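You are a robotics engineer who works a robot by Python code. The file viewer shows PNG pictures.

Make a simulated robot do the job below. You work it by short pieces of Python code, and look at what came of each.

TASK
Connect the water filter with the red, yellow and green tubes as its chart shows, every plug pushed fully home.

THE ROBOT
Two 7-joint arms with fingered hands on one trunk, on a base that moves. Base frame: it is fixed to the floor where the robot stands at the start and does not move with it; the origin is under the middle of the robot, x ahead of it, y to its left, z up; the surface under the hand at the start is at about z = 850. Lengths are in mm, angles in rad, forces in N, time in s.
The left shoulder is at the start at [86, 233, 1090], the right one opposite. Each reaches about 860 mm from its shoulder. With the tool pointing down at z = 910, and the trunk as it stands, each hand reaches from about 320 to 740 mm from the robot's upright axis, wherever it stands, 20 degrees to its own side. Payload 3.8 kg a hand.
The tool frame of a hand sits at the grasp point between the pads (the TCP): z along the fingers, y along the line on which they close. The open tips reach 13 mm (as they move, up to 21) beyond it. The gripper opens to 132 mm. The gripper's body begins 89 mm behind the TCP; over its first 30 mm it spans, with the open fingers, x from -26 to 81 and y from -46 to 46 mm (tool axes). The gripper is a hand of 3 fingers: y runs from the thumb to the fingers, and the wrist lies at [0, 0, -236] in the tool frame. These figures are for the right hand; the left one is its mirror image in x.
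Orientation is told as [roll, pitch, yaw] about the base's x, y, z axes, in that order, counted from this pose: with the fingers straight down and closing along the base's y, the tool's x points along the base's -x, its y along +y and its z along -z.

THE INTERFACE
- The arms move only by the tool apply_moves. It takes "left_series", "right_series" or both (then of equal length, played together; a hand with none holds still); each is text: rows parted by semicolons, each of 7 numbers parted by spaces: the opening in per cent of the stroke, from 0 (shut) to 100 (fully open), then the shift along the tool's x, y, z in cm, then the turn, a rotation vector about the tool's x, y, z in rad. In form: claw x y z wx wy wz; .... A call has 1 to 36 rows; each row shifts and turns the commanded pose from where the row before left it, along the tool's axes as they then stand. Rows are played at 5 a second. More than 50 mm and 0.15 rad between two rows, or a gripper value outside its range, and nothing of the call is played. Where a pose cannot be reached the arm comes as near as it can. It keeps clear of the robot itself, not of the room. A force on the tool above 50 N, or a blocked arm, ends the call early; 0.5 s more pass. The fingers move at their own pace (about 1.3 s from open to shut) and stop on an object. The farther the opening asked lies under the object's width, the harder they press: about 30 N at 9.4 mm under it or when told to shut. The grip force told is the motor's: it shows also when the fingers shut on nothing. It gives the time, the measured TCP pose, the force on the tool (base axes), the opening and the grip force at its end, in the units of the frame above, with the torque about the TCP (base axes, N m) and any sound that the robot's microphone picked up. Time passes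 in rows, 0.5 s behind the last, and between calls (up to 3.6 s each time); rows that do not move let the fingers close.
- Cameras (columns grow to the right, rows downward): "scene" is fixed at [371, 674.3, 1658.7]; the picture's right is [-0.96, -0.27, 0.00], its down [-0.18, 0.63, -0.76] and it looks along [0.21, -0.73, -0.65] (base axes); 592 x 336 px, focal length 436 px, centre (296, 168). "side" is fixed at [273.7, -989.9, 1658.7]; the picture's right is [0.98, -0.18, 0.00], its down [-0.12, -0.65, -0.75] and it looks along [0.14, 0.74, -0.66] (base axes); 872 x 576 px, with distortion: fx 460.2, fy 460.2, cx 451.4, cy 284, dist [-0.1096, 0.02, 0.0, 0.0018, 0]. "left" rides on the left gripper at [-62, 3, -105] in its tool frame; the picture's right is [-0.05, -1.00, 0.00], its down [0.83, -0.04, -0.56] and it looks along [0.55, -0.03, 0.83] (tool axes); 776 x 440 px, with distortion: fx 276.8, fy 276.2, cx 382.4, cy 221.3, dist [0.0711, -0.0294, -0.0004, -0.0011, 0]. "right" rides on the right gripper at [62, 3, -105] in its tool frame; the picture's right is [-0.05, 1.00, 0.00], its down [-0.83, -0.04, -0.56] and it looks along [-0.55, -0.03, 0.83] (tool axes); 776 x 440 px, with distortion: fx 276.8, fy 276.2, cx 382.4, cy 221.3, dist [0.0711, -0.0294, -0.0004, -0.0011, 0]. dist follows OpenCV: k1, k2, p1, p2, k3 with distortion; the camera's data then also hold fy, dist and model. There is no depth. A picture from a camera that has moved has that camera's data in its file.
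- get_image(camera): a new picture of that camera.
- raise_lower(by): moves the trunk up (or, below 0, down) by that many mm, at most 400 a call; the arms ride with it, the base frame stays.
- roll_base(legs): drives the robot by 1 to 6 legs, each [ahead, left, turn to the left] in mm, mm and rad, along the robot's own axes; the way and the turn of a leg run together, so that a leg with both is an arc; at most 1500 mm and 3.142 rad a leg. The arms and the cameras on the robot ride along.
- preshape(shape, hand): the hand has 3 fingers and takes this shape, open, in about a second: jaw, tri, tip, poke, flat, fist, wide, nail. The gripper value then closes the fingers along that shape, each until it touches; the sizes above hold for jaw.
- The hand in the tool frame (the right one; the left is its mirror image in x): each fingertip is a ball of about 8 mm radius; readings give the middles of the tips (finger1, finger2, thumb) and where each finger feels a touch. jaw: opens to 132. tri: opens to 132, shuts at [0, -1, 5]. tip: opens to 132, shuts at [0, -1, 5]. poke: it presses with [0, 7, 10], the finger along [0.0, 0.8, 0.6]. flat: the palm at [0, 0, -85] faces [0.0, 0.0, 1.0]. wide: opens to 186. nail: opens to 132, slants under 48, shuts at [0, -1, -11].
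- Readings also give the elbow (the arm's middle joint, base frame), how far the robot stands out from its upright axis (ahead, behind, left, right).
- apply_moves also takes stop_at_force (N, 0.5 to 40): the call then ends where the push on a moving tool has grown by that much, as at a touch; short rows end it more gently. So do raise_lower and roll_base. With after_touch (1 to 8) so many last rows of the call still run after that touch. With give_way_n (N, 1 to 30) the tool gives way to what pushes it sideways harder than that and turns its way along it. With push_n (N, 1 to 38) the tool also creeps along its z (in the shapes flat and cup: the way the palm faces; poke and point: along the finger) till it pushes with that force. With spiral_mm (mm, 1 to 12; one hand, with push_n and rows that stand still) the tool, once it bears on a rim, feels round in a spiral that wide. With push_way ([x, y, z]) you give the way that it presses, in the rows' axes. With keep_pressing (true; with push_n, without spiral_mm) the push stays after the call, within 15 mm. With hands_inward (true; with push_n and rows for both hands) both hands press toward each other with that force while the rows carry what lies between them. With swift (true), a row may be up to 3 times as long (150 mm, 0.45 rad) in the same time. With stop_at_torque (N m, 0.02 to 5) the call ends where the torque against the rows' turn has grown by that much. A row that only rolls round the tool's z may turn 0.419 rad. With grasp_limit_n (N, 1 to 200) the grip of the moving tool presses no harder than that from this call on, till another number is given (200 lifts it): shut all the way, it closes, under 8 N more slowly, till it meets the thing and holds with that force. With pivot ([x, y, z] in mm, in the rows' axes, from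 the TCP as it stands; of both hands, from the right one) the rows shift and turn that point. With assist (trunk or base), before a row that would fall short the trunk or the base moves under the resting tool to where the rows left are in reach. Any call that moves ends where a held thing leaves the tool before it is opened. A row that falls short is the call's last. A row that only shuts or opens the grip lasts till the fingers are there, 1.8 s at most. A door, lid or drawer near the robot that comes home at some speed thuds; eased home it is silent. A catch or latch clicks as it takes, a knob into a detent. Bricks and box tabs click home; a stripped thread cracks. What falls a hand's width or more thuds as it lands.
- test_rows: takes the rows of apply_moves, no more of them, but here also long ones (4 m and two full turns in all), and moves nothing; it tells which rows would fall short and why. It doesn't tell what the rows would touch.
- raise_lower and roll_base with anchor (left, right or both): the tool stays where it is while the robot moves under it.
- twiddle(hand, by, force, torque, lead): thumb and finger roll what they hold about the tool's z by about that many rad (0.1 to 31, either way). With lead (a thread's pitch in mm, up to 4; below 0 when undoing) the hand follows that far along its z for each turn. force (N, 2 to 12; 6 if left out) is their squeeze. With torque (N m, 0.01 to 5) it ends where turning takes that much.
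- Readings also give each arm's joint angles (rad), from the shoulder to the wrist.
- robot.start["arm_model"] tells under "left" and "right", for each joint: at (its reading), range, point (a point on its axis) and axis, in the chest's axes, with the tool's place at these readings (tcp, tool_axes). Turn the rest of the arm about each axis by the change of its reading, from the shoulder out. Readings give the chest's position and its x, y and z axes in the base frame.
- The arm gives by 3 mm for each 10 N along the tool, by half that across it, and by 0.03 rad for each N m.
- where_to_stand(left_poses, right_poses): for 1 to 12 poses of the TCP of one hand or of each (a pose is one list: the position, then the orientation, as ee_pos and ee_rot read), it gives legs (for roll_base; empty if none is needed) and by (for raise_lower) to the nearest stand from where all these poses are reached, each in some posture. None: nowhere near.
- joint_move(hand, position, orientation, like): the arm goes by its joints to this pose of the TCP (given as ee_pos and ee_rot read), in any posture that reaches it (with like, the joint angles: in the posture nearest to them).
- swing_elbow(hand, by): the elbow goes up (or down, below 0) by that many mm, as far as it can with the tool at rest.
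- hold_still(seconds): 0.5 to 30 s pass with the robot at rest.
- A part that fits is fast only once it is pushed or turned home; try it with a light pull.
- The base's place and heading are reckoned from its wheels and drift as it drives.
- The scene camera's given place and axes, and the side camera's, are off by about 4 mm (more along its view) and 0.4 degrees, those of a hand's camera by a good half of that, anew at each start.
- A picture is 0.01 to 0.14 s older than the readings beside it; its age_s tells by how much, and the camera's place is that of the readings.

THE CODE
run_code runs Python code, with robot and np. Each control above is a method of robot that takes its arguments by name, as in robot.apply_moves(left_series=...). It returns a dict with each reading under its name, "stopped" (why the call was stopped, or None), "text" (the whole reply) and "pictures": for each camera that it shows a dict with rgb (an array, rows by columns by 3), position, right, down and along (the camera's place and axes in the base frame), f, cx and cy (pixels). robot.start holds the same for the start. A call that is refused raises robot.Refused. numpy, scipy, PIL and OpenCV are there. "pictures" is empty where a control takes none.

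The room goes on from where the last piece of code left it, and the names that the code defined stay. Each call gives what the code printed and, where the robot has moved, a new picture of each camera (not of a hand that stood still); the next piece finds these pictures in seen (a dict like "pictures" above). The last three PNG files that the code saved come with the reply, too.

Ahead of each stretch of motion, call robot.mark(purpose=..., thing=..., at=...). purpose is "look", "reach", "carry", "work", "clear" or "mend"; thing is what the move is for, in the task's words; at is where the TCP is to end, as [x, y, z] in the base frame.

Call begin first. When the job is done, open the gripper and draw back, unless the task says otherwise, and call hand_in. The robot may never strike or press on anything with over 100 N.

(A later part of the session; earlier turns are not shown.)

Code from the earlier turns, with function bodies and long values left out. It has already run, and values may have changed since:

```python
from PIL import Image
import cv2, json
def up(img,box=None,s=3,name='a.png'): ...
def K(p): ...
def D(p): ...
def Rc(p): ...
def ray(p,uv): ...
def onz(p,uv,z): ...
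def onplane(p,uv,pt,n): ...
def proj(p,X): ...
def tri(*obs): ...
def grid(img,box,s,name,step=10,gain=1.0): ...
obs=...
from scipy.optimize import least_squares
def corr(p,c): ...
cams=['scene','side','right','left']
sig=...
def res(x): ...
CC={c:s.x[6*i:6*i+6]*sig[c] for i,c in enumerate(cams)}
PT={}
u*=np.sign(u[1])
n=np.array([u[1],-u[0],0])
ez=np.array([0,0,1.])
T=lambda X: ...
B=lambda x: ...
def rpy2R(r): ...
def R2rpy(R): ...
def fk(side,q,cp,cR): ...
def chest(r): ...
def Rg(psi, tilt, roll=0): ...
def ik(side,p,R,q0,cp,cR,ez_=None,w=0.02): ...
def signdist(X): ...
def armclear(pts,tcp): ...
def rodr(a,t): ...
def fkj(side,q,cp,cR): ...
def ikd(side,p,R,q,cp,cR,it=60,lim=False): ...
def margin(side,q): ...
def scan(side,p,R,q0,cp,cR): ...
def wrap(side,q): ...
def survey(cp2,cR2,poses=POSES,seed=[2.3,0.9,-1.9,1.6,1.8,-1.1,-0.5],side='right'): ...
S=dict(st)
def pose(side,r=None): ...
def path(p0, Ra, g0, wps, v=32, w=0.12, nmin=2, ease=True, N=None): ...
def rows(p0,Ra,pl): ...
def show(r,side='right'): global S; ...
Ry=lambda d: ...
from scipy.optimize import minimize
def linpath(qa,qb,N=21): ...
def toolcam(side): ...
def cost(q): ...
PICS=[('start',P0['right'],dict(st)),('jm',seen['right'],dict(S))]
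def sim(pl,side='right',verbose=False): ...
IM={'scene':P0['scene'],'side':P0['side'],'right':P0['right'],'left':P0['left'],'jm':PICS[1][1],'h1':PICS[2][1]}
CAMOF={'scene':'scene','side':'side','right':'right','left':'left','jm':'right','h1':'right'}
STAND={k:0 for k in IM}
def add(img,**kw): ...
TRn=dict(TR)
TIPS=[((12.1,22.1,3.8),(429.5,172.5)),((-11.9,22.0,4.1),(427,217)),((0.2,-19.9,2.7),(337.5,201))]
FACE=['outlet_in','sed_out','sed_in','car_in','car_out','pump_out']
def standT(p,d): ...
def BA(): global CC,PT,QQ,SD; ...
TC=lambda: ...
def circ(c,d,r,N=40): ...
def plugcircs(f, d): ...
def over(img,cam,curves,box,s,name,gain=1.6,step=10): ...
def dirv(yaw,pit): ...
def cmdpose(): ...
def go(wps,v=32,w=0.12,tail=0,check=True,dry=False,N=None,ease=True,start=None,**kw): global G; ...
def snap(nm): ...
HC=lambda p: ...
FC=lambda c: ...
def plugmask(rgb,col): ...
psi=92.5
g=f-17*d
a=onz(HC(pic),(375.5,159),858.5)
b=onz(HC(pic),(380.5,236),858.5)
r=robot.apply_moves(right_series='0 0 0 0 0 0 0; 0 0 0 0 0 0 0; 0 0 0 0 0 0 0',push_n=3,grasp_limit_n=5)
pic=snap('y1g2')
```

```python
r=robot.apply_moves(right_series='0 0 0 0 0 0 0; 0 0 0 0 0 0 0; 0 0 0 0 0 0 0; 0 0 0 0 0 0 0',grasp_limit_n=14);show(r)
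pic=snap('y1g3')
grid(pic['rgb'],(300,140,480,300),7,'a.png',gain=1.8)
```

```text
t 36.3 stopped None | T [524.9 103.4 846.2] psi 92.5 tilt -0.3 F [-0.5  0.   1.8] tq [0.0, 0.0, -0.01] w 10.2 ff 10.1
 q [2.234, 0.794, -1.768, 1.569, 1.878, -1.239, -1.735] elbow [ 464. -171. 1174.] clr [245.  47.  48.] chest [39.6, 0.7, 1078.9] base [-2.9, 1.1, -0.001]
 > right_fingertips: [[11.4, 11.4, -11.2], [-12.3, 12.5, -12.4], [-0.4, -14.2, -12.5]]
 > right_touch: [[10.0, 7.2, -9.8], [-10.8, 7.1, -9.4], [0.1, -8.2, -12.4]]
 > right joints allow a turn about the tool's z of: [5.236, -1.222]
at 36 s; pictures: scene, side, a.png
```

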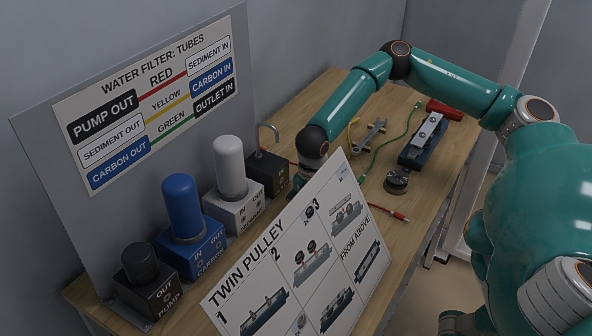

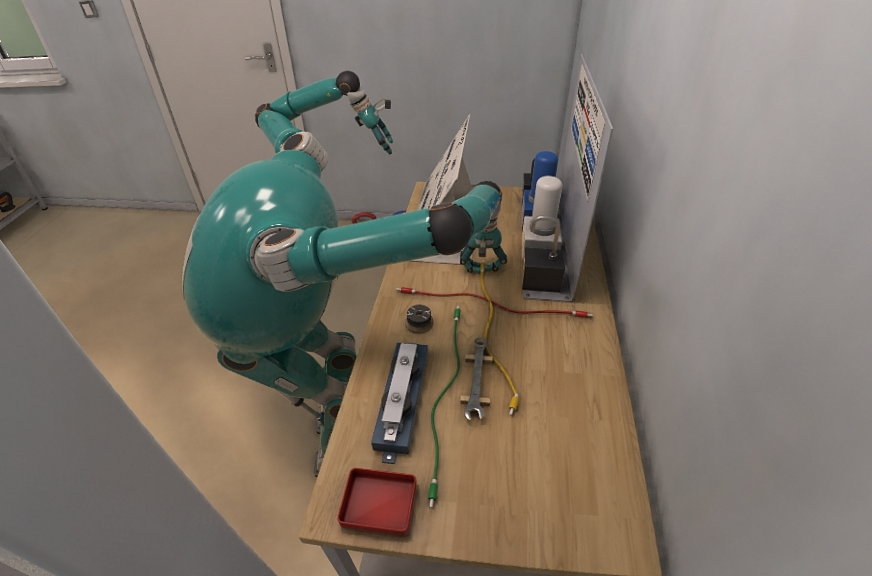

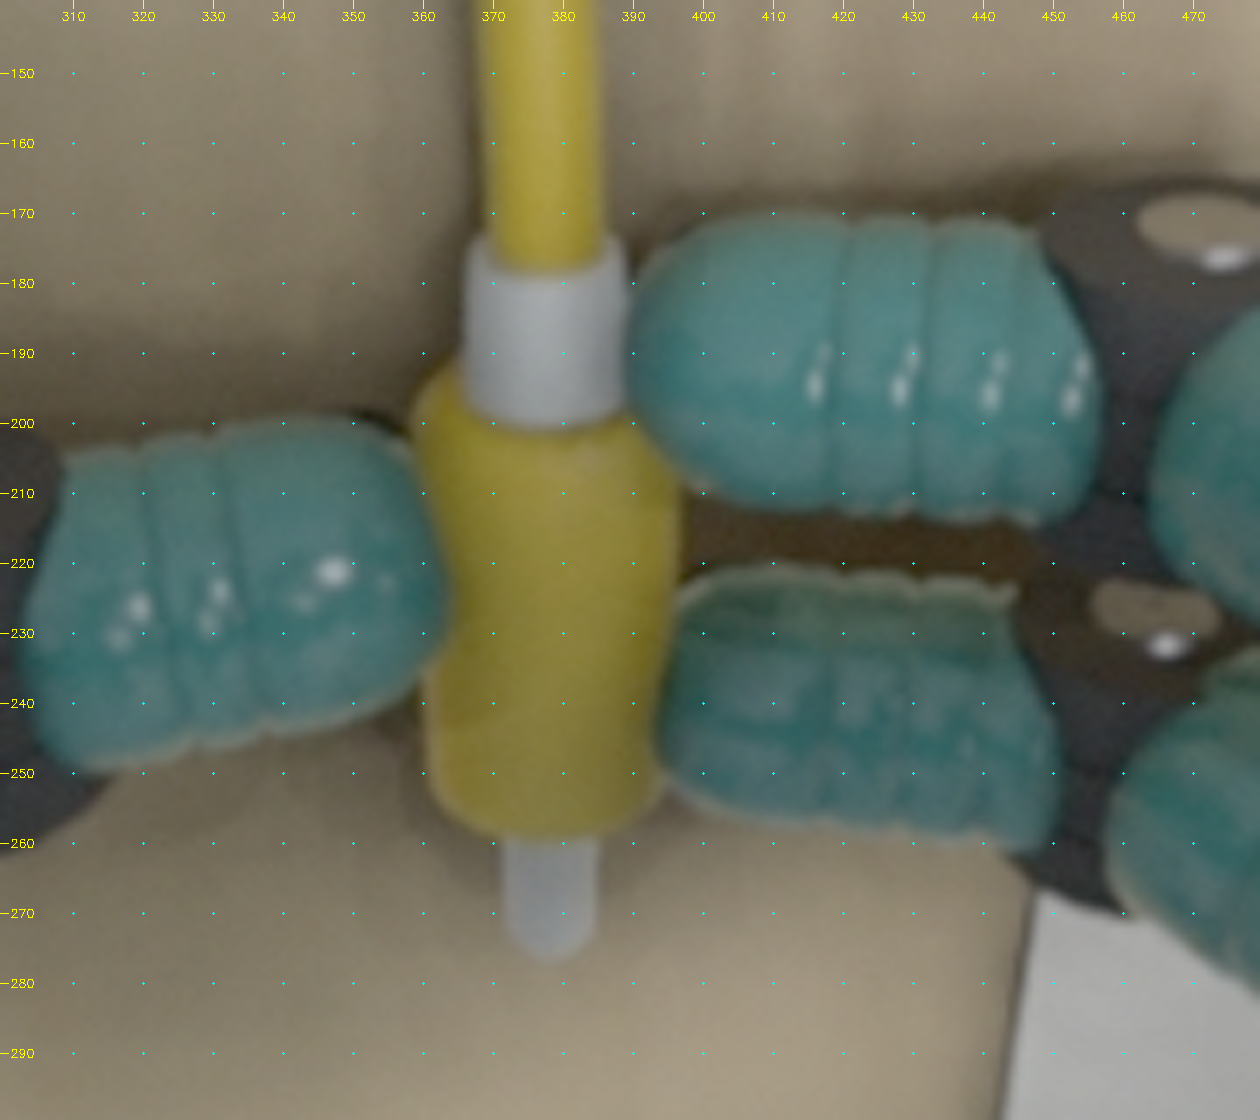

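```python
cp,cR=chest(S)
for du in [0,100,150,200,280]:
    res_=[]
    for ps in [177,170,160,150,140]:
        o=scan('right',B((339,-12,847)),Rg(ps,0),[2.0,1.3,-1.5,2.2,1.7,-1.4,-2.8],cp+u*du,cR)
        res_.append((ps,len(o),round(max([margin('right',t[0]).min() for t in o],default=0),2)))
    print(du,res_)
for du in [250,300,350]:
  for nm,x in [('pump',(597,478,882)),('carin',(597,381,882)),('sedout',(597,168,882))]:
    o=scan('right',B(x),Rg(0,0),[2.3,0.9,-1.9,1.6,1.8,-1.1,-0.5],cp+u*du,cR)
    print(du,nm,[(int(t[1][2]),int(t[2]),round(t[0][2],1)) for t in o[::3] if t[1][2]>1120])
```

```text
0 [(177, 37, np.float64(0.08)), (170, 37, np.float64(0.08)), (160, 38, np.float64(0.08)), (150, 38, np.float64(0.08)), (140, 38, np.float64(0.08))]
100 [(177, 0, 0), (170, 0, 0), (160, 0, 0), (150, 0, 0), (140, 0, 0)]
150 [(177, 0, 0), (170, 0, 0), (160, 0, 0), (150, 0, 0), (140, 0, 0)]
200 [(177, 0, 0), (170, 0, 0), (160, 0, 0), (150, 0, 0), (140, 0, 0)]
280 [(177, 0, 0), (170, 0, 0), (160, 0, 0), (150, 0, 0), (140, 0, 0)]
250 pump [(1120, -45, np.float64(-1.7)), (1126, -39, np.float64(-1.8)), (1132, -35, np.float64(-2.0)), (1136, -32, np.float64(-2.2)), (1140, -29, np.float64(-2.3)), (1142, -28, np.float64(-2.5))]
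250 carin [(1121, -40, np.float64(-1.4)), (1143, -27, np.float64(-1.6)), (1164, -8, np.float64(-1.7)), (1183, 9, np.float64(-1.9)), (1201, 23, np.float64(-2.0)), (1215, 30, np.float64(-2.2)), (1228, 34, np.float64(-2.3)), (1237, 35, np.float64(-2.5))]
250 sedout [(1139, 58, np.float64(-1.4)), (1160, 57, np.float64(-1.6)), (1182, 57, np.float64(-1.8)), (1203, 56, np.float64(-1.9)), (1223, 56, np.float64(-2.1)), (1243, 56, np.float64(-2.3)), (1262, 56, np.float64(-2.4))]
300 pump [(1132, -37, np.float64(-1.5)), (1149, -20, np.float64(-1.7)), (1165, -5, np.float64(-1.9)), (1179, 4, np.float64(-2.0)), (1190, 11, np.float64(-2.2)), (1200, 15, np.float64(-2.3)), (1207, 17, np.float64(-2.5))]
300 carin [(1136, -35, np.float64(-1.5)), (1160, -14, np.float64(-1.6)), (1183, 6, np.float64(-1.8)), (1203, 26, np.float64(-2.0)), (1222, 37, np.float64(-2.1)), (1238, 43, np.float64(-2.3)), (1251, 46, np.float64(-2.4)), (1260, 47, np.float64(-2.5))]
300 sedout [(1131, 48, np.float64(-1.3)), (1151, 47, np.float64(-1.5)), (1170, 47, np.float64(-1.7)), (1188, 47, np.float64(-1.9)), (1207, 47, np.float64(-2.0)), (1227, 48, np.float64(-2.2)), (1246, 50, np.float64(-2.4)), (1265, 51, np.float64(-2.5))]
350 pump [(1122, -46, np.float64(-1.4)), (1144, -28, np.float64(-1.6)), (1165, -8, np.float64(-1.7)), (1184, 10, np.float64(-1.9)), (1202, 24, np.float64(-2.0)), (1217, 31, np.float64(-2.2)), (1229, 35, np.float64(-2.3)), (1238, 36, np.float64(-2.5))]
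350 carin [(1142, -30, np.float64(-1.5)), (1167, -8, np.float64(-1.7)), (1190, 13, np.float64(-1.8)), (1212, 33, np.float64(-2.0)), (1231, 43, np.float64(-2.2)), (1249, 48, np.float64(-2.3)), (1263, 52, np.float64(-2.4))]
350 sedout [(1127, 34, np.float64(-1.2)), (1144, 34, np.float64(-1.4)), (1160, 34, np.float64(-1.6)), (1176, 34, np.float64(-1.8)), (1192, 35, np.float64(-1.9)), (1208, 36, np.float64(-2.1)), (1226, 38, np.float64(-2.3)), (1245, 41, np.float64(-2.5))]
at 36 s; pictures: none, as the robot has not moved
```

```python
robot.mark(purpose='carry',thing='yellow tube plug to CARBON IN',at=list(B((614,381,882))))
r=go([(B((526,102,862)),Rg(92,0),0),(B((550,106,885)),Rg(80,0),0),(B((572,125,900)),Rg(50,0),0)],v=10,w=0.09)
pic=snap('y1l')
grid(pic['rgb'],(300,140,480,300),6,'a.png',gain=1.8)
```

```text
sim: rows 13 err 0.0 clr 44 margin 0.65 q [ 2.32  0.71 -1.8   1.28  2.02 -1.34 -1.2 ] elbow [ 453. -143. 1193.]
t 39.2 stopped None | T [573.  123.4 899.3] psi 49.9 tilt 0.3 F [-1.2 -0.2  0.2] tq [-0.01, 0.0, 0.0] w 9.7 ff 10.0
 q [2.332, 0.716, -1.815, 1.293, 2.035, -1.319, -1.197] elbow [ 451. -143. 1195.] clr [222.  75.  87.] chest [40.4, 0.7, 1077.4] base [-2.9, 1.1, -0.001]
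 > right_fingertips: [[11.5, 10.8, -10.9], [-12.9, 10.9, -10.8], [-0.4, -14.2, -12.5]]
 > right_touch: [[8.1, 5.4, -11.2], [-10.8, 6.7, -11.2], [0.2, -8.0, -13.6]]
 > right joints allow a turn about the tool's z of: [4.538, -1.745]
at 39 s; pictures: scene, right, side, a.png
```

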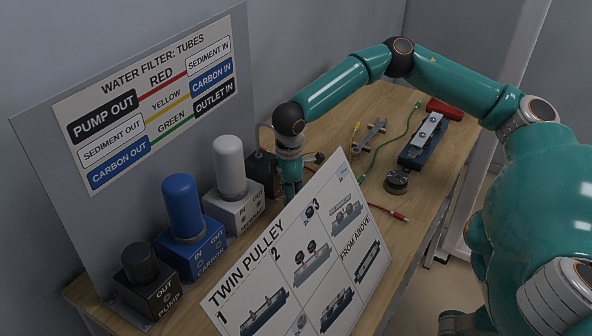

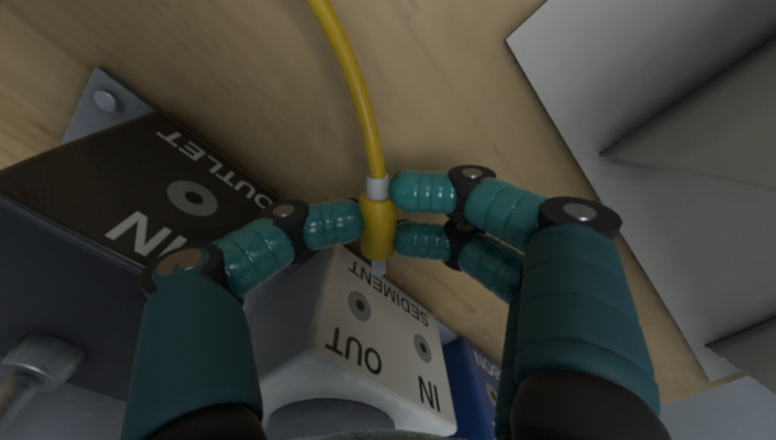

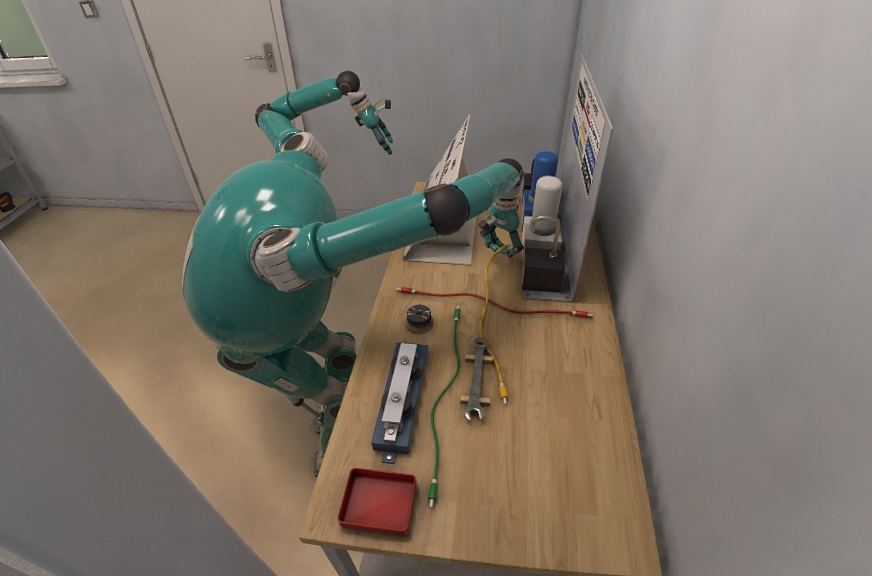

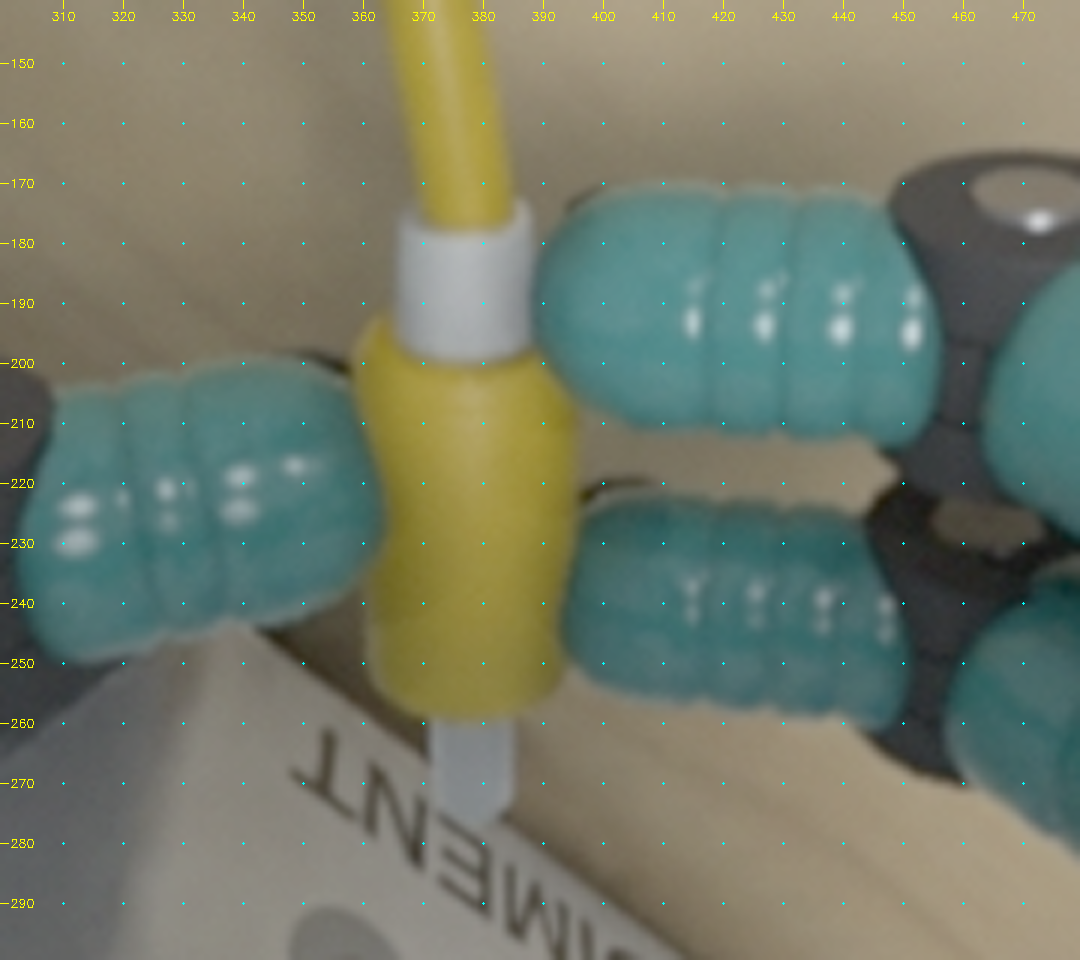

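```python
grid(seen['side']['rgb'],(450,240,540,430),7,'a.png',gain=1.1)
grid(seen['scene']['rgb'],(310,100,400,180),10,'b.png',gain=1.5)
for uv in [(492,358),(465.5,357),(489,401),(486,342),(484,412)]: print(T(onz(FC('side'),uv,863)))
```

```text
[ 568.1  -215.27  863.  ]
[ 509.43 -218.94  863.  ]
[ 567.52 -328.92  863.  ]
[ 552.16 -169.71  863.  ]
[ 558.98 -356.16  863.  ]
at 39 s; pictures: a.png, b.png
```

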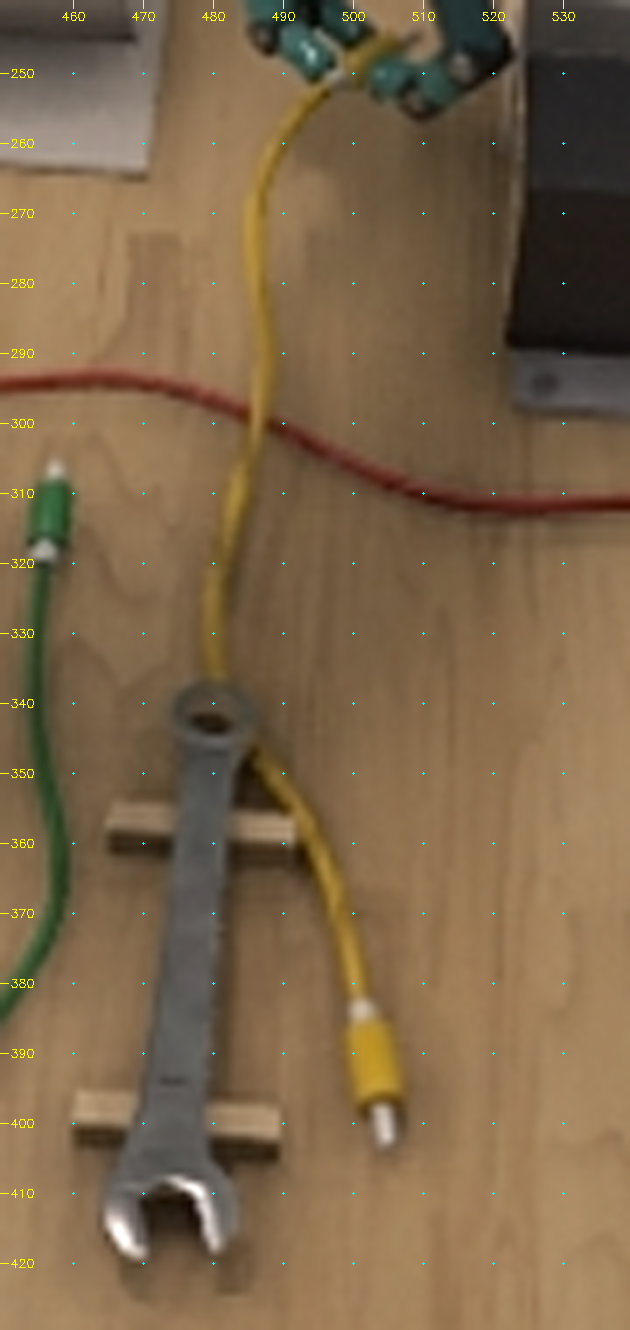

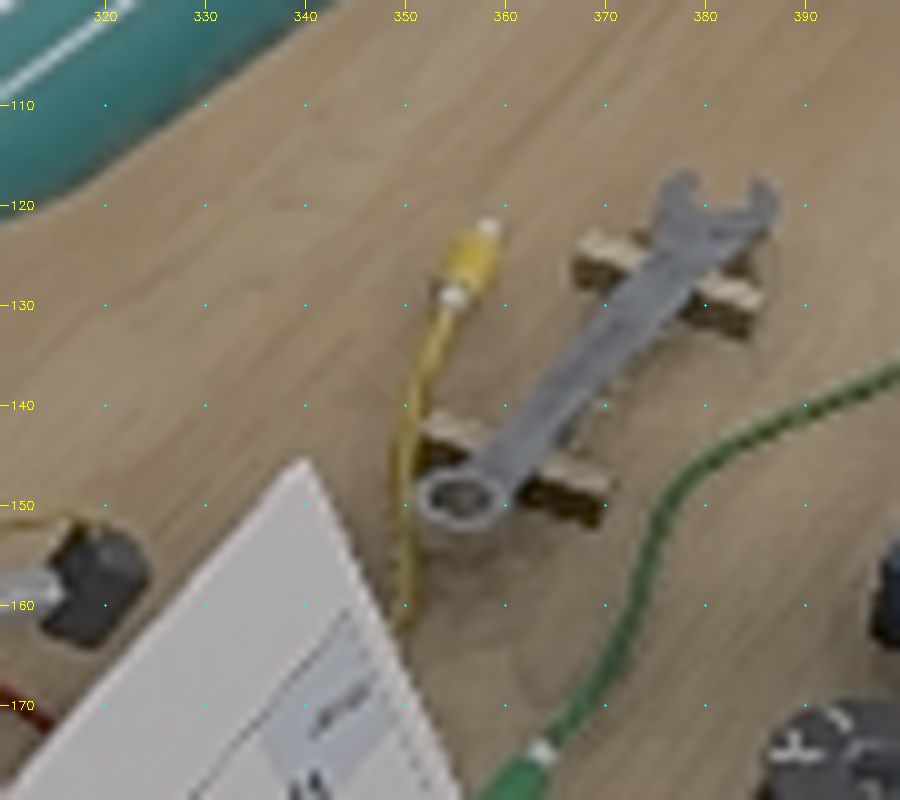

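```python
r=robot.raise_lower(by=70);show(r);print(r['chest axes'],r['trunk travel left (down, up)'],r['stands out'],T(r['left_ee_pos']))
```

```text
t 40.6 stopped None | T [573.1 123.6 968.3] psi 49.9 tilt -0.1 F [0.9 0.1 0. ] tq [0.01, 0.01, -0.01] w 8.8 ff 9.9
 q [1.742, 0.524, -1.054, 1.077, 1.433, -1.738, -1.25] elbow [ 437. -140. 1160.] clr [208.  91.  89.] chest [9.8, 0.2, 1153.3] base [-2.8, 1.1, -0.001]
 > right_fingertips: [[11.5, 10.8, -10.9], [-11.4, 10.2, -11.3], [0.3, -14.2, -11.7]]
 > right_touch: [[7.2, 6.1, -11.6], [-10.3, 6.3, -11.1], [-0.4, -7.8, -11.5]]
[[0.9643, -0.0001, -0.2649], [0.0001, 1.0, -0.0001], [0.2649, 0.0001, 0.9643]] [-450.0, 32.0] [635.0, 280.0, 565.0, 334.0] [ 179.8   529.97 1068.5 ]
at 41 s; pictures: scene, right, left, side
```

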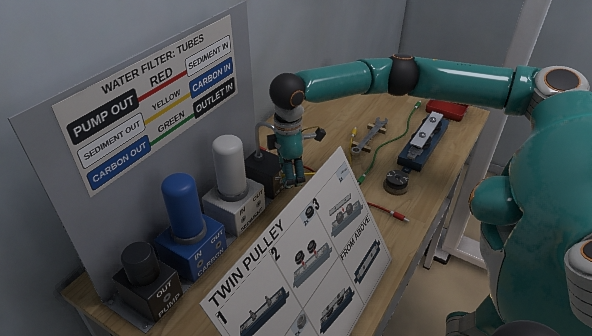

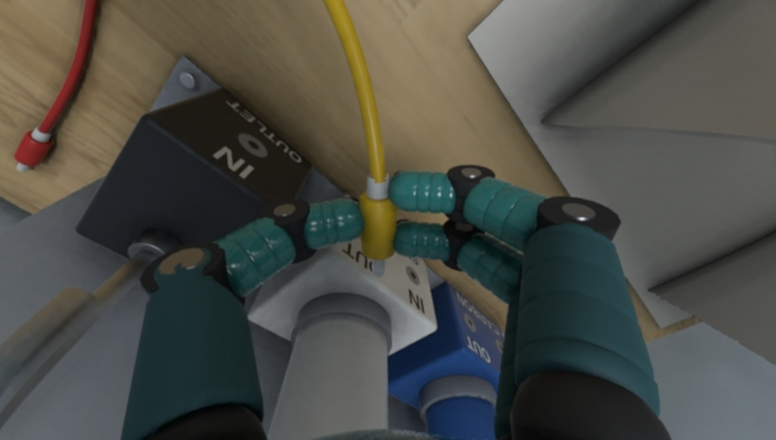

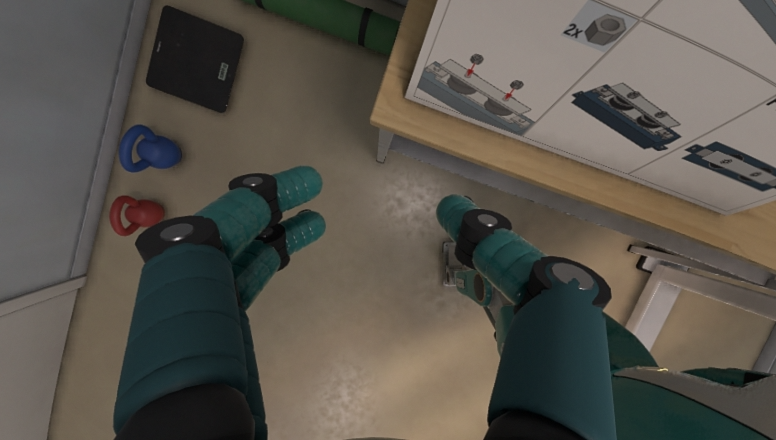

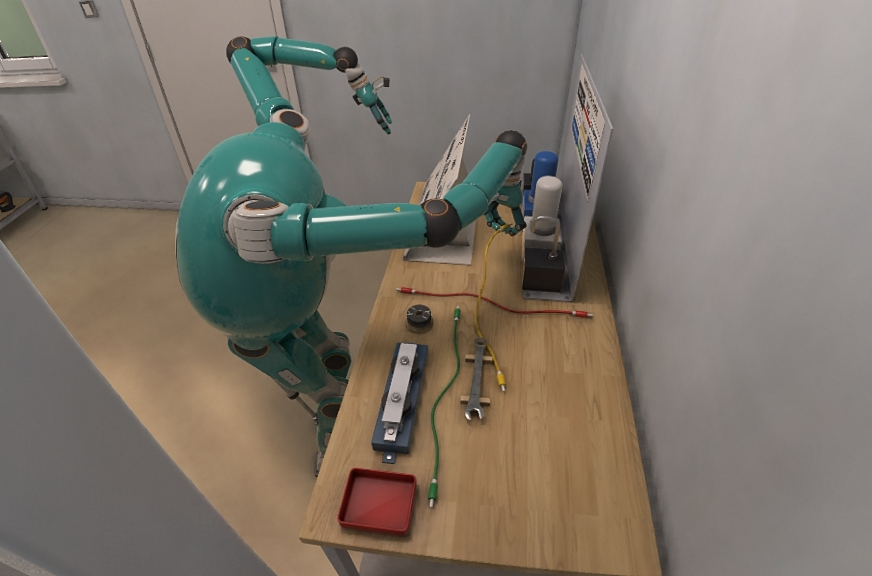

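```python
PICS.append(('h8',seen['right'],dict(S)))
grid(seen['right']['rgb'],(300,140,480,300),6,'a.png',gain=1.8)
cp,cR=chest(S)
print(T(fkj('right',S['right_joint angles'],cp,cR)[2][1]))
for dn,du in [(0,300),(25,300),(25,350),(25,400)]:
  for nm,x in [('pump',(597,478,882)),('carin',(597,381,882)),('sedout',(597,168,882))]:
    o=scan('right',B(x),Rg(0,0),[2.3,0.9,-1.9,1.6,1.8,-1.1,-0.5],cp+u*du+n*dn,cR)
    print(dn,du,nm,[(int(t[1][2]),int(t[2]),float(round(t[0][2],1))) for t in o[::3] if t[1][2]>1170])
o=scan('right',*pose('right'),S['right_joint angles'],cp,cR)
print([(int(t[1][2]),float(round(t[0][2],1))) for t in o[::3]])
for dn,du in [(0,0),(0,50),(0,100),(25,150),(25,200),(25,300)]:
    res_=[]
    for ps in [177,165,150]:
        o=scan('right',B((339,-12,847)),Rg(ps,0),[1.8,1.3,-1.5,2.2,1.7,-1.4,-2.8],cp+u*du+n*dn,cR)
        res_.append((ps,len(o),float(round(max([margin('right',t[0]).min() for t in o],default=0),2))))
    print(du,res_)
```

```text
[ 120.81 -209.57 1164.69]
0 300 pump [(1175, -5, -2.0), (1180, -2, -2.2), (1184, 0, -2.4), (1187, 0, -2.5)]
0 300 carin [(1172, 1, -1.5), (1193, 17, -1.7), (1212, 29, -1.8), (1229, 38, -2.0), (1244, 44, -2.2), (1256, 47, -2.3), (1266, 49, -2.4)]
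0 300 sedout [(1191, 45, -1.5), (1212, 47, -1.7), (1233, 50, -1.9), (1252, 53, -2.0), (1271, 56, -2.2), (1288, 59, -2.3), (1303, 62, -2.5)]
25 300 pump [(1181, 7, -1.7), (1194, 16, -1.9), (1206, 22, -2.1), (1215, 26, -2.2), (1222, 28, -2.3), (1228, 29, -2.5)]
25 300 carin [(1179, 8, -1.5), (1202, 29, -1.7), (1224, 45, -1.9), (1243, 54, -2.0), (1259, 58, -2.2), (1273, 61, -2.3), (1283, 62, -2.4), (1291, 61, -2.5)]
25 300 sedout [(1175, 53, -1.3), (1197, 55, -1.5), (1219, 57, -1.7), (1240, 59, -1.9), (1260, 62, -2.0), (1279, 65, -2.2), (1298, 68, -2.4), (1314, 70, -2.5)]
25 350 pump [(1190, 19, -1.7), (1209, 33, -1.8), (1226, 42, -2.0), (1240, 47, -2.1), (1252, 50, -2.3), (1261, 51, -2.4), (1268, 50, -2.5)]
25 350 carin [(1171, 1, -1.5), (1196, 24, -1.6), (1220, 45, -1.8), (1242, 55, -1.9), (1262, 62, -2.1), (1278, 66, -2.2), (1292, 68, -2.4), (1303, 69, -2.5)]
25 350 sedout [(1171, 41, -1.2), (1192, 43, -1.4), (1211, 46, -1.6), (1230, 49, -1.8), (1248, 52, -2.0), (1267, 56, -2.1), (1285, 60, -2.3), (1303, 64, -2.5)]
25 400 pump [(1180, 9, -1.5), (1203, 30, -1.7), (1224, 46, -1.9), (1244, 54, -2.0), (1260, 59, -2.2), (1274, 61, -2.3), (1285, 62, -2.4), (1292, 62, -2.5)]
25 400 carin [(1171, 0, -1.4), (1196, 24, -1.6), (1220, 43, -1.8), (1243, 54, -1.9), (1264, 62, -2.1), (1283, 68, -2.2), (1298, 71, -2.4), (1311, 72, -2.5)]
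25 400 sedout [(1171, 26, -1.1), (1189, 30, -1.3), (1206, 33, -1.5), (1222, 36, -1.7), (1239, 40, -1.9), (1255, 44, -2.1), (1272, 49, -2.2), (1289, 55, -2.4)]
[(1101, -0.6), (1118, -0.7), (1138, -0.9), (1159, -1.1), (1180, -1.2), (1202, -1.4), (1224, -1.5), (1244, -1.7), (1263, -1.9), (1279, -2.0), (1293, -2.2), (1305, -2.3), (1313, -2.4)]
0 [(177, 39, 0.22), (165, 39, 0.22), (150, 39, 0.22)]
50 [(177, 38, 0.11), (165, 38, 0.11), (150, 38, 0.11)]
100 [(177, 14, 0.03), (165, 17, 0.04), (150, 17, 0.04)]
150 [(177, 0, 0.0), (165, 0, 0.0), (150, 0, 0.0)]
200 [(177, 0, 0.0), (165, 0, 0.0), (150, 0, 0.0)]
300 [(177, 0, 0.0), (165, 0, 0.0), (150, 0, 0.0)]
at 41 s; pictures: a.png
```

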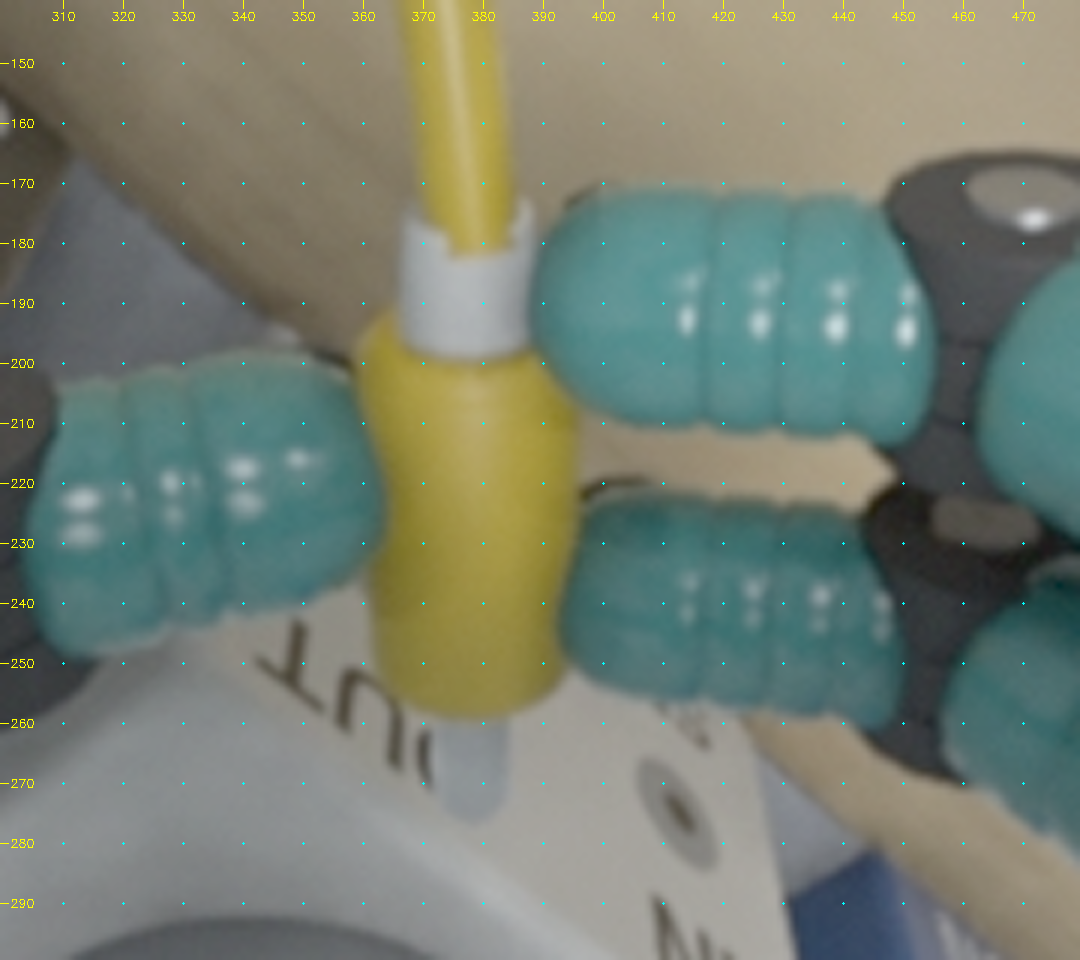

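```python
r=robot.swing_elbow(hand='right',by=130);show(r)
if T(r['right_elbow'])[2]>1260:
    dsp=10*n+262*u
    r=robot.roll_base(legs=[[float(dsp[0]),float(dsp[1]),0]],stop_at_force=4);show(r)
```

```text
t 42.8 stopped None | T [571.3 123.2 970.6] psi 49.9 tilt 0.1 F [ 1.   0.2 -0.5] tq [-0.04, -0.02, 0.02] w 8.8 ff 9.8
 q [2.208, 0.532, -2.046, 1.077, 2.292, -1.234, -1.4] elbow [ 406. -113. 1283.] clr [236. 103.  87.] chest [8.0, 1.1, 1154.9] base [-2.9, 1.1, -0.001]
 > right_fingertips: [[11.5, 10.8, -10.9], [-11.4, 10.2, -11.3], [0.3, -14.2, -11.7]]
 > right_touch: [[8.3, 5.5, -11.1], [-11.3, 6.1, -10.4], [-0.4, -7.9, -12.0]]
t 48.7 stopped None | T [584.  389.  970.4] psi 49.8 tilt 0.1 F [ 0.2 -0.4  0.1] tq [0.01, 0.0, 0.03] w 8.8 ff 9.6
 q [2.208, 0.532, -2.044, 1.079, 2.29, -1.234, -1.398] elbow [ 419.  154. 1284.] clr [114.  93.  99.] chest [97.7, 254.1, 1154.2] base [87.1, 253.3, -0.006]
 > right_fingertips: [[11.5, 10.8, -10.9], [-11.4, 10.2, -11.3], [0.3, -14.2, -11.7]]
 > right_touch: [[7.9, 6.1, -10.8], [-11.0, 6.1, -11.5], [-0.4, -8.3, -11.8]]
at 49 s; pictures: scene, right, left, side
```

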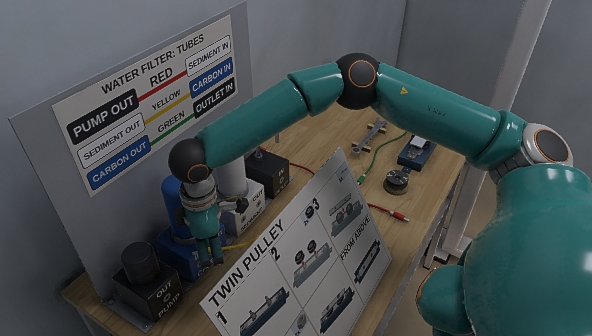

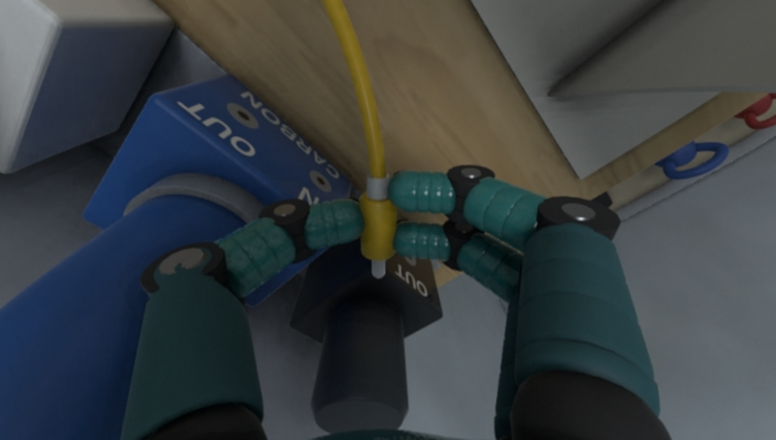

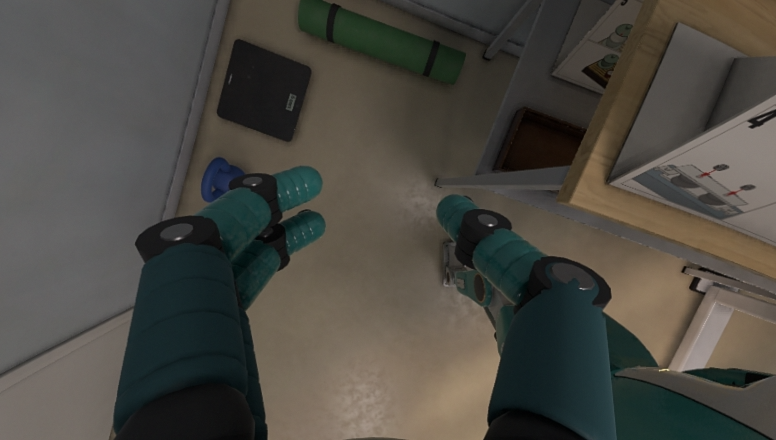

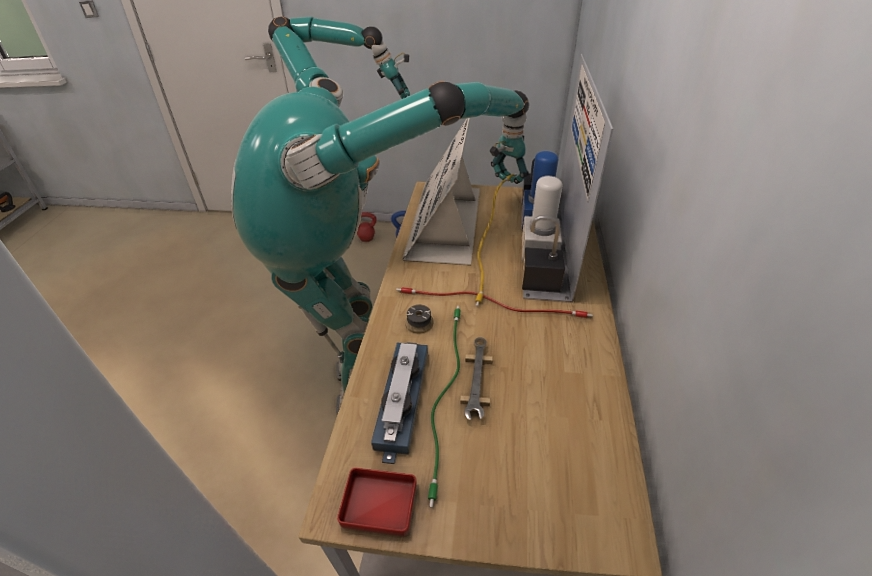

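```python
from scipy.ndimage import map_coordinates,gaussian_filter
PICS.append(('h9',seen['right'],dict(S)))
def rectify(img,cam,c,half=22,s=6):
    a=np.arange(-half,half,1/s);U_,Z_=np.meshgrid(-a,-a)
    X=c+U_.reshape(-1,1)*u+Z_.reshape(-1,1)*ez;uv=proj(cam,X).astype(np.float32)
    return cv2.remap(img,uv[:,0].reshape(U_.shape),uv[:,1].reshape(U_.shape),cv2.INTER_CUBIC)
def findring(img,cam,c,rng=9,radii=(9.5,3.5)):
    s=6;half=22;im=rectify(img,cam,c,half,s);g=gaussian_filter(np.log(im.astype(float)+12),(2,2,0));gy,gx=np.gradient(g,axis=(0,1))
    t=np.linspace(0,2*np.pi,72,endpoint=False);ct,st_=np.cos(t),np.sin(t)
    def sc(x,y,k=1):
        tot=0
        for r_ in radii:
            X=x+r_*k*s*ct;Y=y+r_*k*s*st_
            G_=np.array([map_coordinates(gx[...,j],[Y,X],order=1)*ct+map_coordinates(gy[...,j],[Y,X],order=1)*st_ for j in range(3)])
            tot+=np.linalg.norm(np.tanh(G_*15).mean(1))
        return tot
    b=max(((sc(half*s+i*s,half*s+j*s),half*s+i*s,half*s+j*s) for i in np.arange(-rng,rng+.1,0.75) for j in np.arange(-rng,rng+.1,0.75)))
    o=minimize(lambda v:-sc(v[0],v[1],1+v[2]/100),[b[1],b[2],0],method='Nelder-Mead',options=dict(initial_simplex=np.array([b[1],b[2],0])+np.vstack([np.zeros(3),2*np.eye(3)])))
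    x,y,k=o.x;X=c-(x/s-half)*u-(y/s-half)*ez
    vis=(255*(im/255.)**0.6).astype(np.uint8)
    for r_ in radii: cv2.circle(vis,(int(x*16),int(y*16)),int(r_*(1+k/100)*s*16),(255,0,255),1,cv2.LINE_AA,4)
    return proj(cam,X)[0],T(X-c),-o.fun,k,vis
PD={nm:p_ for nm,p_,_ in PICS};print(list(PD))
tiles=[];cand=[]
for nm,k in [('h1','outlet_in'),('h2','outlet_in'),('h3','outlet_in'),('h4','outlet_in'),('h5','outlet_in'),('h6','outlet_in'),('y1l','outlet_in'),('y1l','sed_out'),('y1l','sed_in'),('h8','outlet_in'),('h8','sed_in'),('h8','car_out'),('h9','car_out'),('h9','car_in')]:
    p_=PD.get(nm) or IM[nm]
    uv,d,scr,kk,vis=findring(p_['rgb'],corr(p_,CC['right']),PT[k]);print(nm,k,uv,d,round(scr,2),round(kk,1));tiles.append(vis);cand.append((nm,k,uv))
def mosaic(tiles,name,nc=5):
    tiles=tiles+[tiles[0]*0]*(-len(tiles)%nc);Image.fromarray(np.vstack([np.hstack(tiles[i:i+nc]) for i in range(0,len(tiles),nc)])).save(name)
mosaic(tiles,'a.png')
```

```text
['start', 'jm', 'hoverY1', 'h2', 'h3', 'h4', 'h5', 'h6', 'h7', 'y1g', 'y1g2', 'y1g3', 'y1l', 'h8', 'h9']
h1 outlet_in [257.13  80.39] [ 0.    0.26 -0.94] 1.81 2.7
h2 outlet_in [311.01  82.36] [-0.   -0.18 -1.96] 1.58 4.7
h3 outlet_in [297.64  87.69] [ 0.    0.8  -6.91] 1.81 12.3
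h4 outlet_in [101.16  70.09] [-0.    0.19  0.67] 3.33 1.6
h5 outlet_in [113.36  89.19] [-0.    0.17 -1.96] 3.24 4.1
h6 outlet_in [ 20.43 140.21] [-0.   -0.11  1.44] 2.9 0.9
y1l outlet_in [193.57 197.44] [-0.   -1.35 -1.5 ] 3.01 2.7
y1l sed_out [359.56 305.08] [ 0.    0.77 -1.29] 2.02 -0.7
y1l sed_in [422.51 347.44] [-0.   -0.19 -1.21] 1.77 -1.5
h8 outlet_in [253.07 144.78] [-0.   -1.59 -0.29] 2.21 2.8
h8 sed_in [412.66 275.09] [ 0.   -1.07  0.35] 1.16 -3.3
h8 car_out [469.67 322.12] [ 0.   -0.02  0.7 ] 0.76 1.3
h9 car_out [243.   115.23] [-0.   -1.69 -1.5 ] 1.78 1.8
h9 car_in [320.37 180.74] [-0.   -1.7  -0.98] 1.57 0.9
at 49 s; pictures: a.png
```

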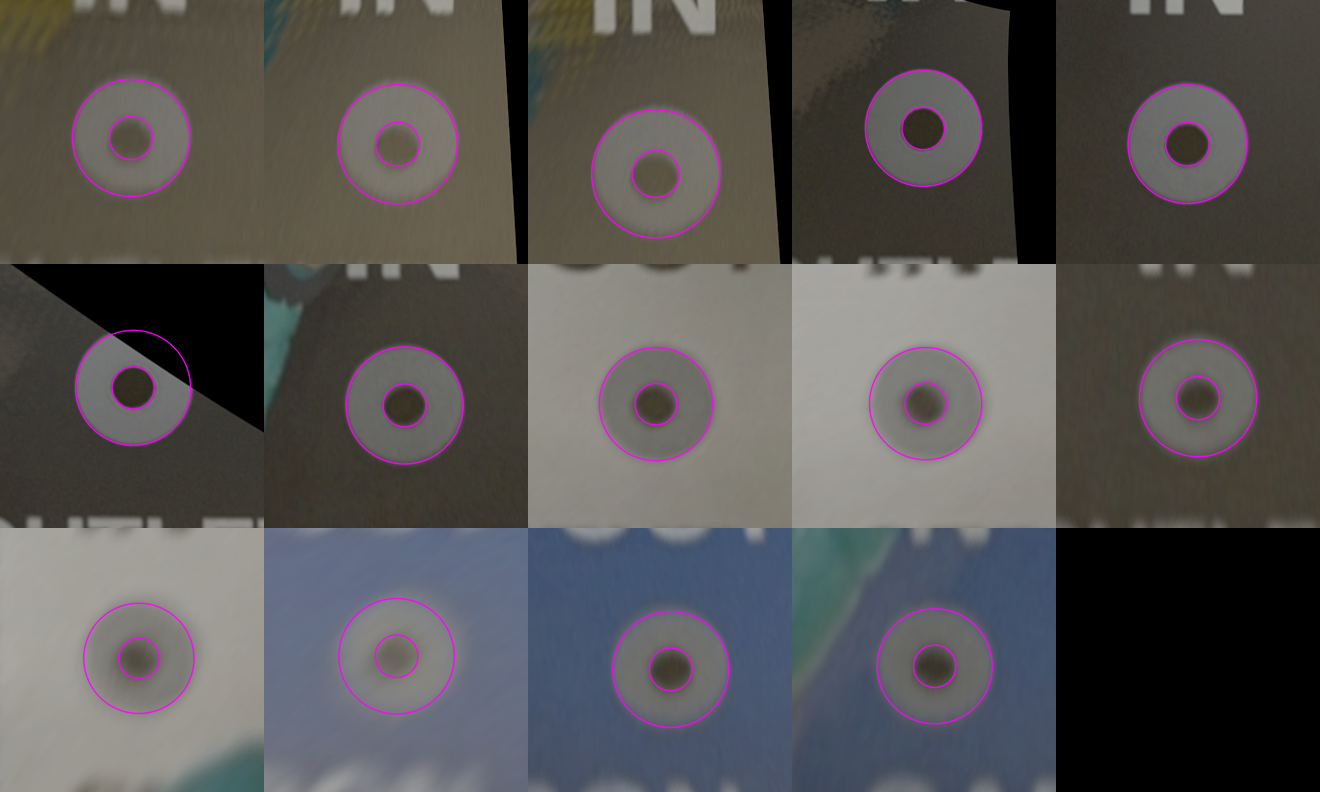

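```python
for nm,k,uv in cand:
    if nm=='h3':continue
    if nm not in IM: IM[nm]=PD[nm];CAMOF[nm]='right';STAND[nm]=1 if nm=='h9' else 0
    obs[k][nm]=tuple(uv)
add('h8',screw_fr=(187,80),R2tip=(19.5,170),sign_base_br=(468,37))
add('y1l',screw_fr=(106.5,100),sign_base_br=(506,40))
add('h5',sign_base_br=(462.5,206));add('h6',sign_base_br=(436,208)) if False else None
TIPS+=[((12.0,20.3,-11.5),(431.5,189.3)),((-12.0,19.8,-11.0),(428,237.5)),((0.0,-21.8,-11.4),(328,220))]
import inspect
def BA():
    global CC,PT,QQ,SD
    keys=[k for k in obs if len(obs[k])>1 or k in FACE];ims=list(IM);hands=[i for i in ims if CAMOF[i] in('right','left')];ns=max(STAND.values())
    X0=np.array([PT[k] if k in PT else tri(*[(IM[c],uv) for c,uv in obs[k].items()])[0] for k in keys])
    nh=24+6*len(hands);ne=nh+3*ns
    def unpack(x):
        C={c:x[6*i:6*i+6]*sig[c] for i,c in enumerate(cams)};Q={}
        SD=[np.zeros(3)]+[x[nh+3*j:nh+3*j+3]*[5,5,0.005] for j in range(ns)]
        for i in ims:
            q=corr(IM[i],C[CAMOF[i]])
            if i in hands:
                j=24+6*hands.index(i);q=standT(corr(q,x[j:j+6]*[.8,.8,.8,.002,.002,.002]),SD[STAND[i]])
            Q[i]=q
        return C,Q,SD,x[ne:].reshape(-1,3)
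    IDX={i:[j for j,k in enumerate(keys) if i in obs[k]] for i in ims};UV={i:np.array([obs[keys[j]][i] for j in IDX[i]]) for i in ims}
    fi=[keys.index(k) for k in FACE];pi_=[i for i,k in enumerate(keys) if 'collar' in k or k.endswith('tip')];ci=[i for i,k in enumerate(keys) if '_top_f' in k]
    def res(x):
        C,Q,SD,X=unpack(x);r=[x[:ne]]
        for i in ims:
            if IDX[i]:r.append(((proj(Q[i],X[IDX[i]])-UV[i])/0.6).ravel())
        r.append((X[pi_,2]-857.5)/1.2);r.append((X[fi,2]-X[fi,2].mean())/0.2)
        Y=X[fi+ci,:2]-X[fi+ci,:2].mean(0);nn=np.linalg.svd(Y)[2][1];nn=nn*np.sign(nn[0]);r.append(Y@nn/np.r_[[0.2]*len(fi),[1.0]*len(ci)])
        r.append(((proj(corr(TRn,C['right']),[t[0] for t in TIPS])-[t[1] for t in TIPS])/1.5).ravel())
        return np.concatenate(r)
    s=least_squares(res,np.r_[np.zeros(ne),X0.ravel()],loss='soft_l1',max_nfev=20)
    CC,QQ,SD,X=unpack(s.x);PT=dict(zip(keys,X));print('cost',s.cost,'right',CC['right'][:3],CC['right'][3:]*1000,'stands',[(d*[1,1,1000]) for d in SD[1:]])
    for k in FACE: print(k,T(PT[k]),max(np.abs(proj(QQ[i],PT[k])[0]-obs[k][i]).max() for i in obs[k]).round(1))
BA()
print(proj(TC(),[t[0] for t in TIPS])-[t[1] for t in TIPS])
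over(PD['y1g']['rgb'],TC(),plugcircs(np.array([-19,-0.3,-10.1]),dirv(-1,0)),(340,160,420,290),8,'a.png',gain=1.8)
over(PD['h9']['rgb'],TC(),plugcircs(np.array([-19.5,-1.8,-10.5]),dirv(-3,0)),(340,160,420,290),8,'b.png',gain=1.8)
```

```text
cost 37.61232349219061 right [ 0.91  0.37 -0.22] [-8.38  2.43  3.22] stands [array([1.33, 1.48, 0.51])]
outlet_in [633.11  67.51 894.05] 0.8
sed_out [633.07 169.38 894.  ] 0.7
sed_in [633.03 230.15 894.03] 0.3
car_in [632.95 381.14 894.02] 0.1
car_out [632.96 320.87 894.01] 0.4
pump_out [632.86 478.73 894.02] 0.1
[[ 1.04 -1.11]
 [ 0.9   1.09]
 [-1.67  0.77]
 [ 0.16 -0.71]
 [-0.32  0.4 ]
 [-1.43 -0.2 ]]
at 49 s; pictures: a.png, b.png
```

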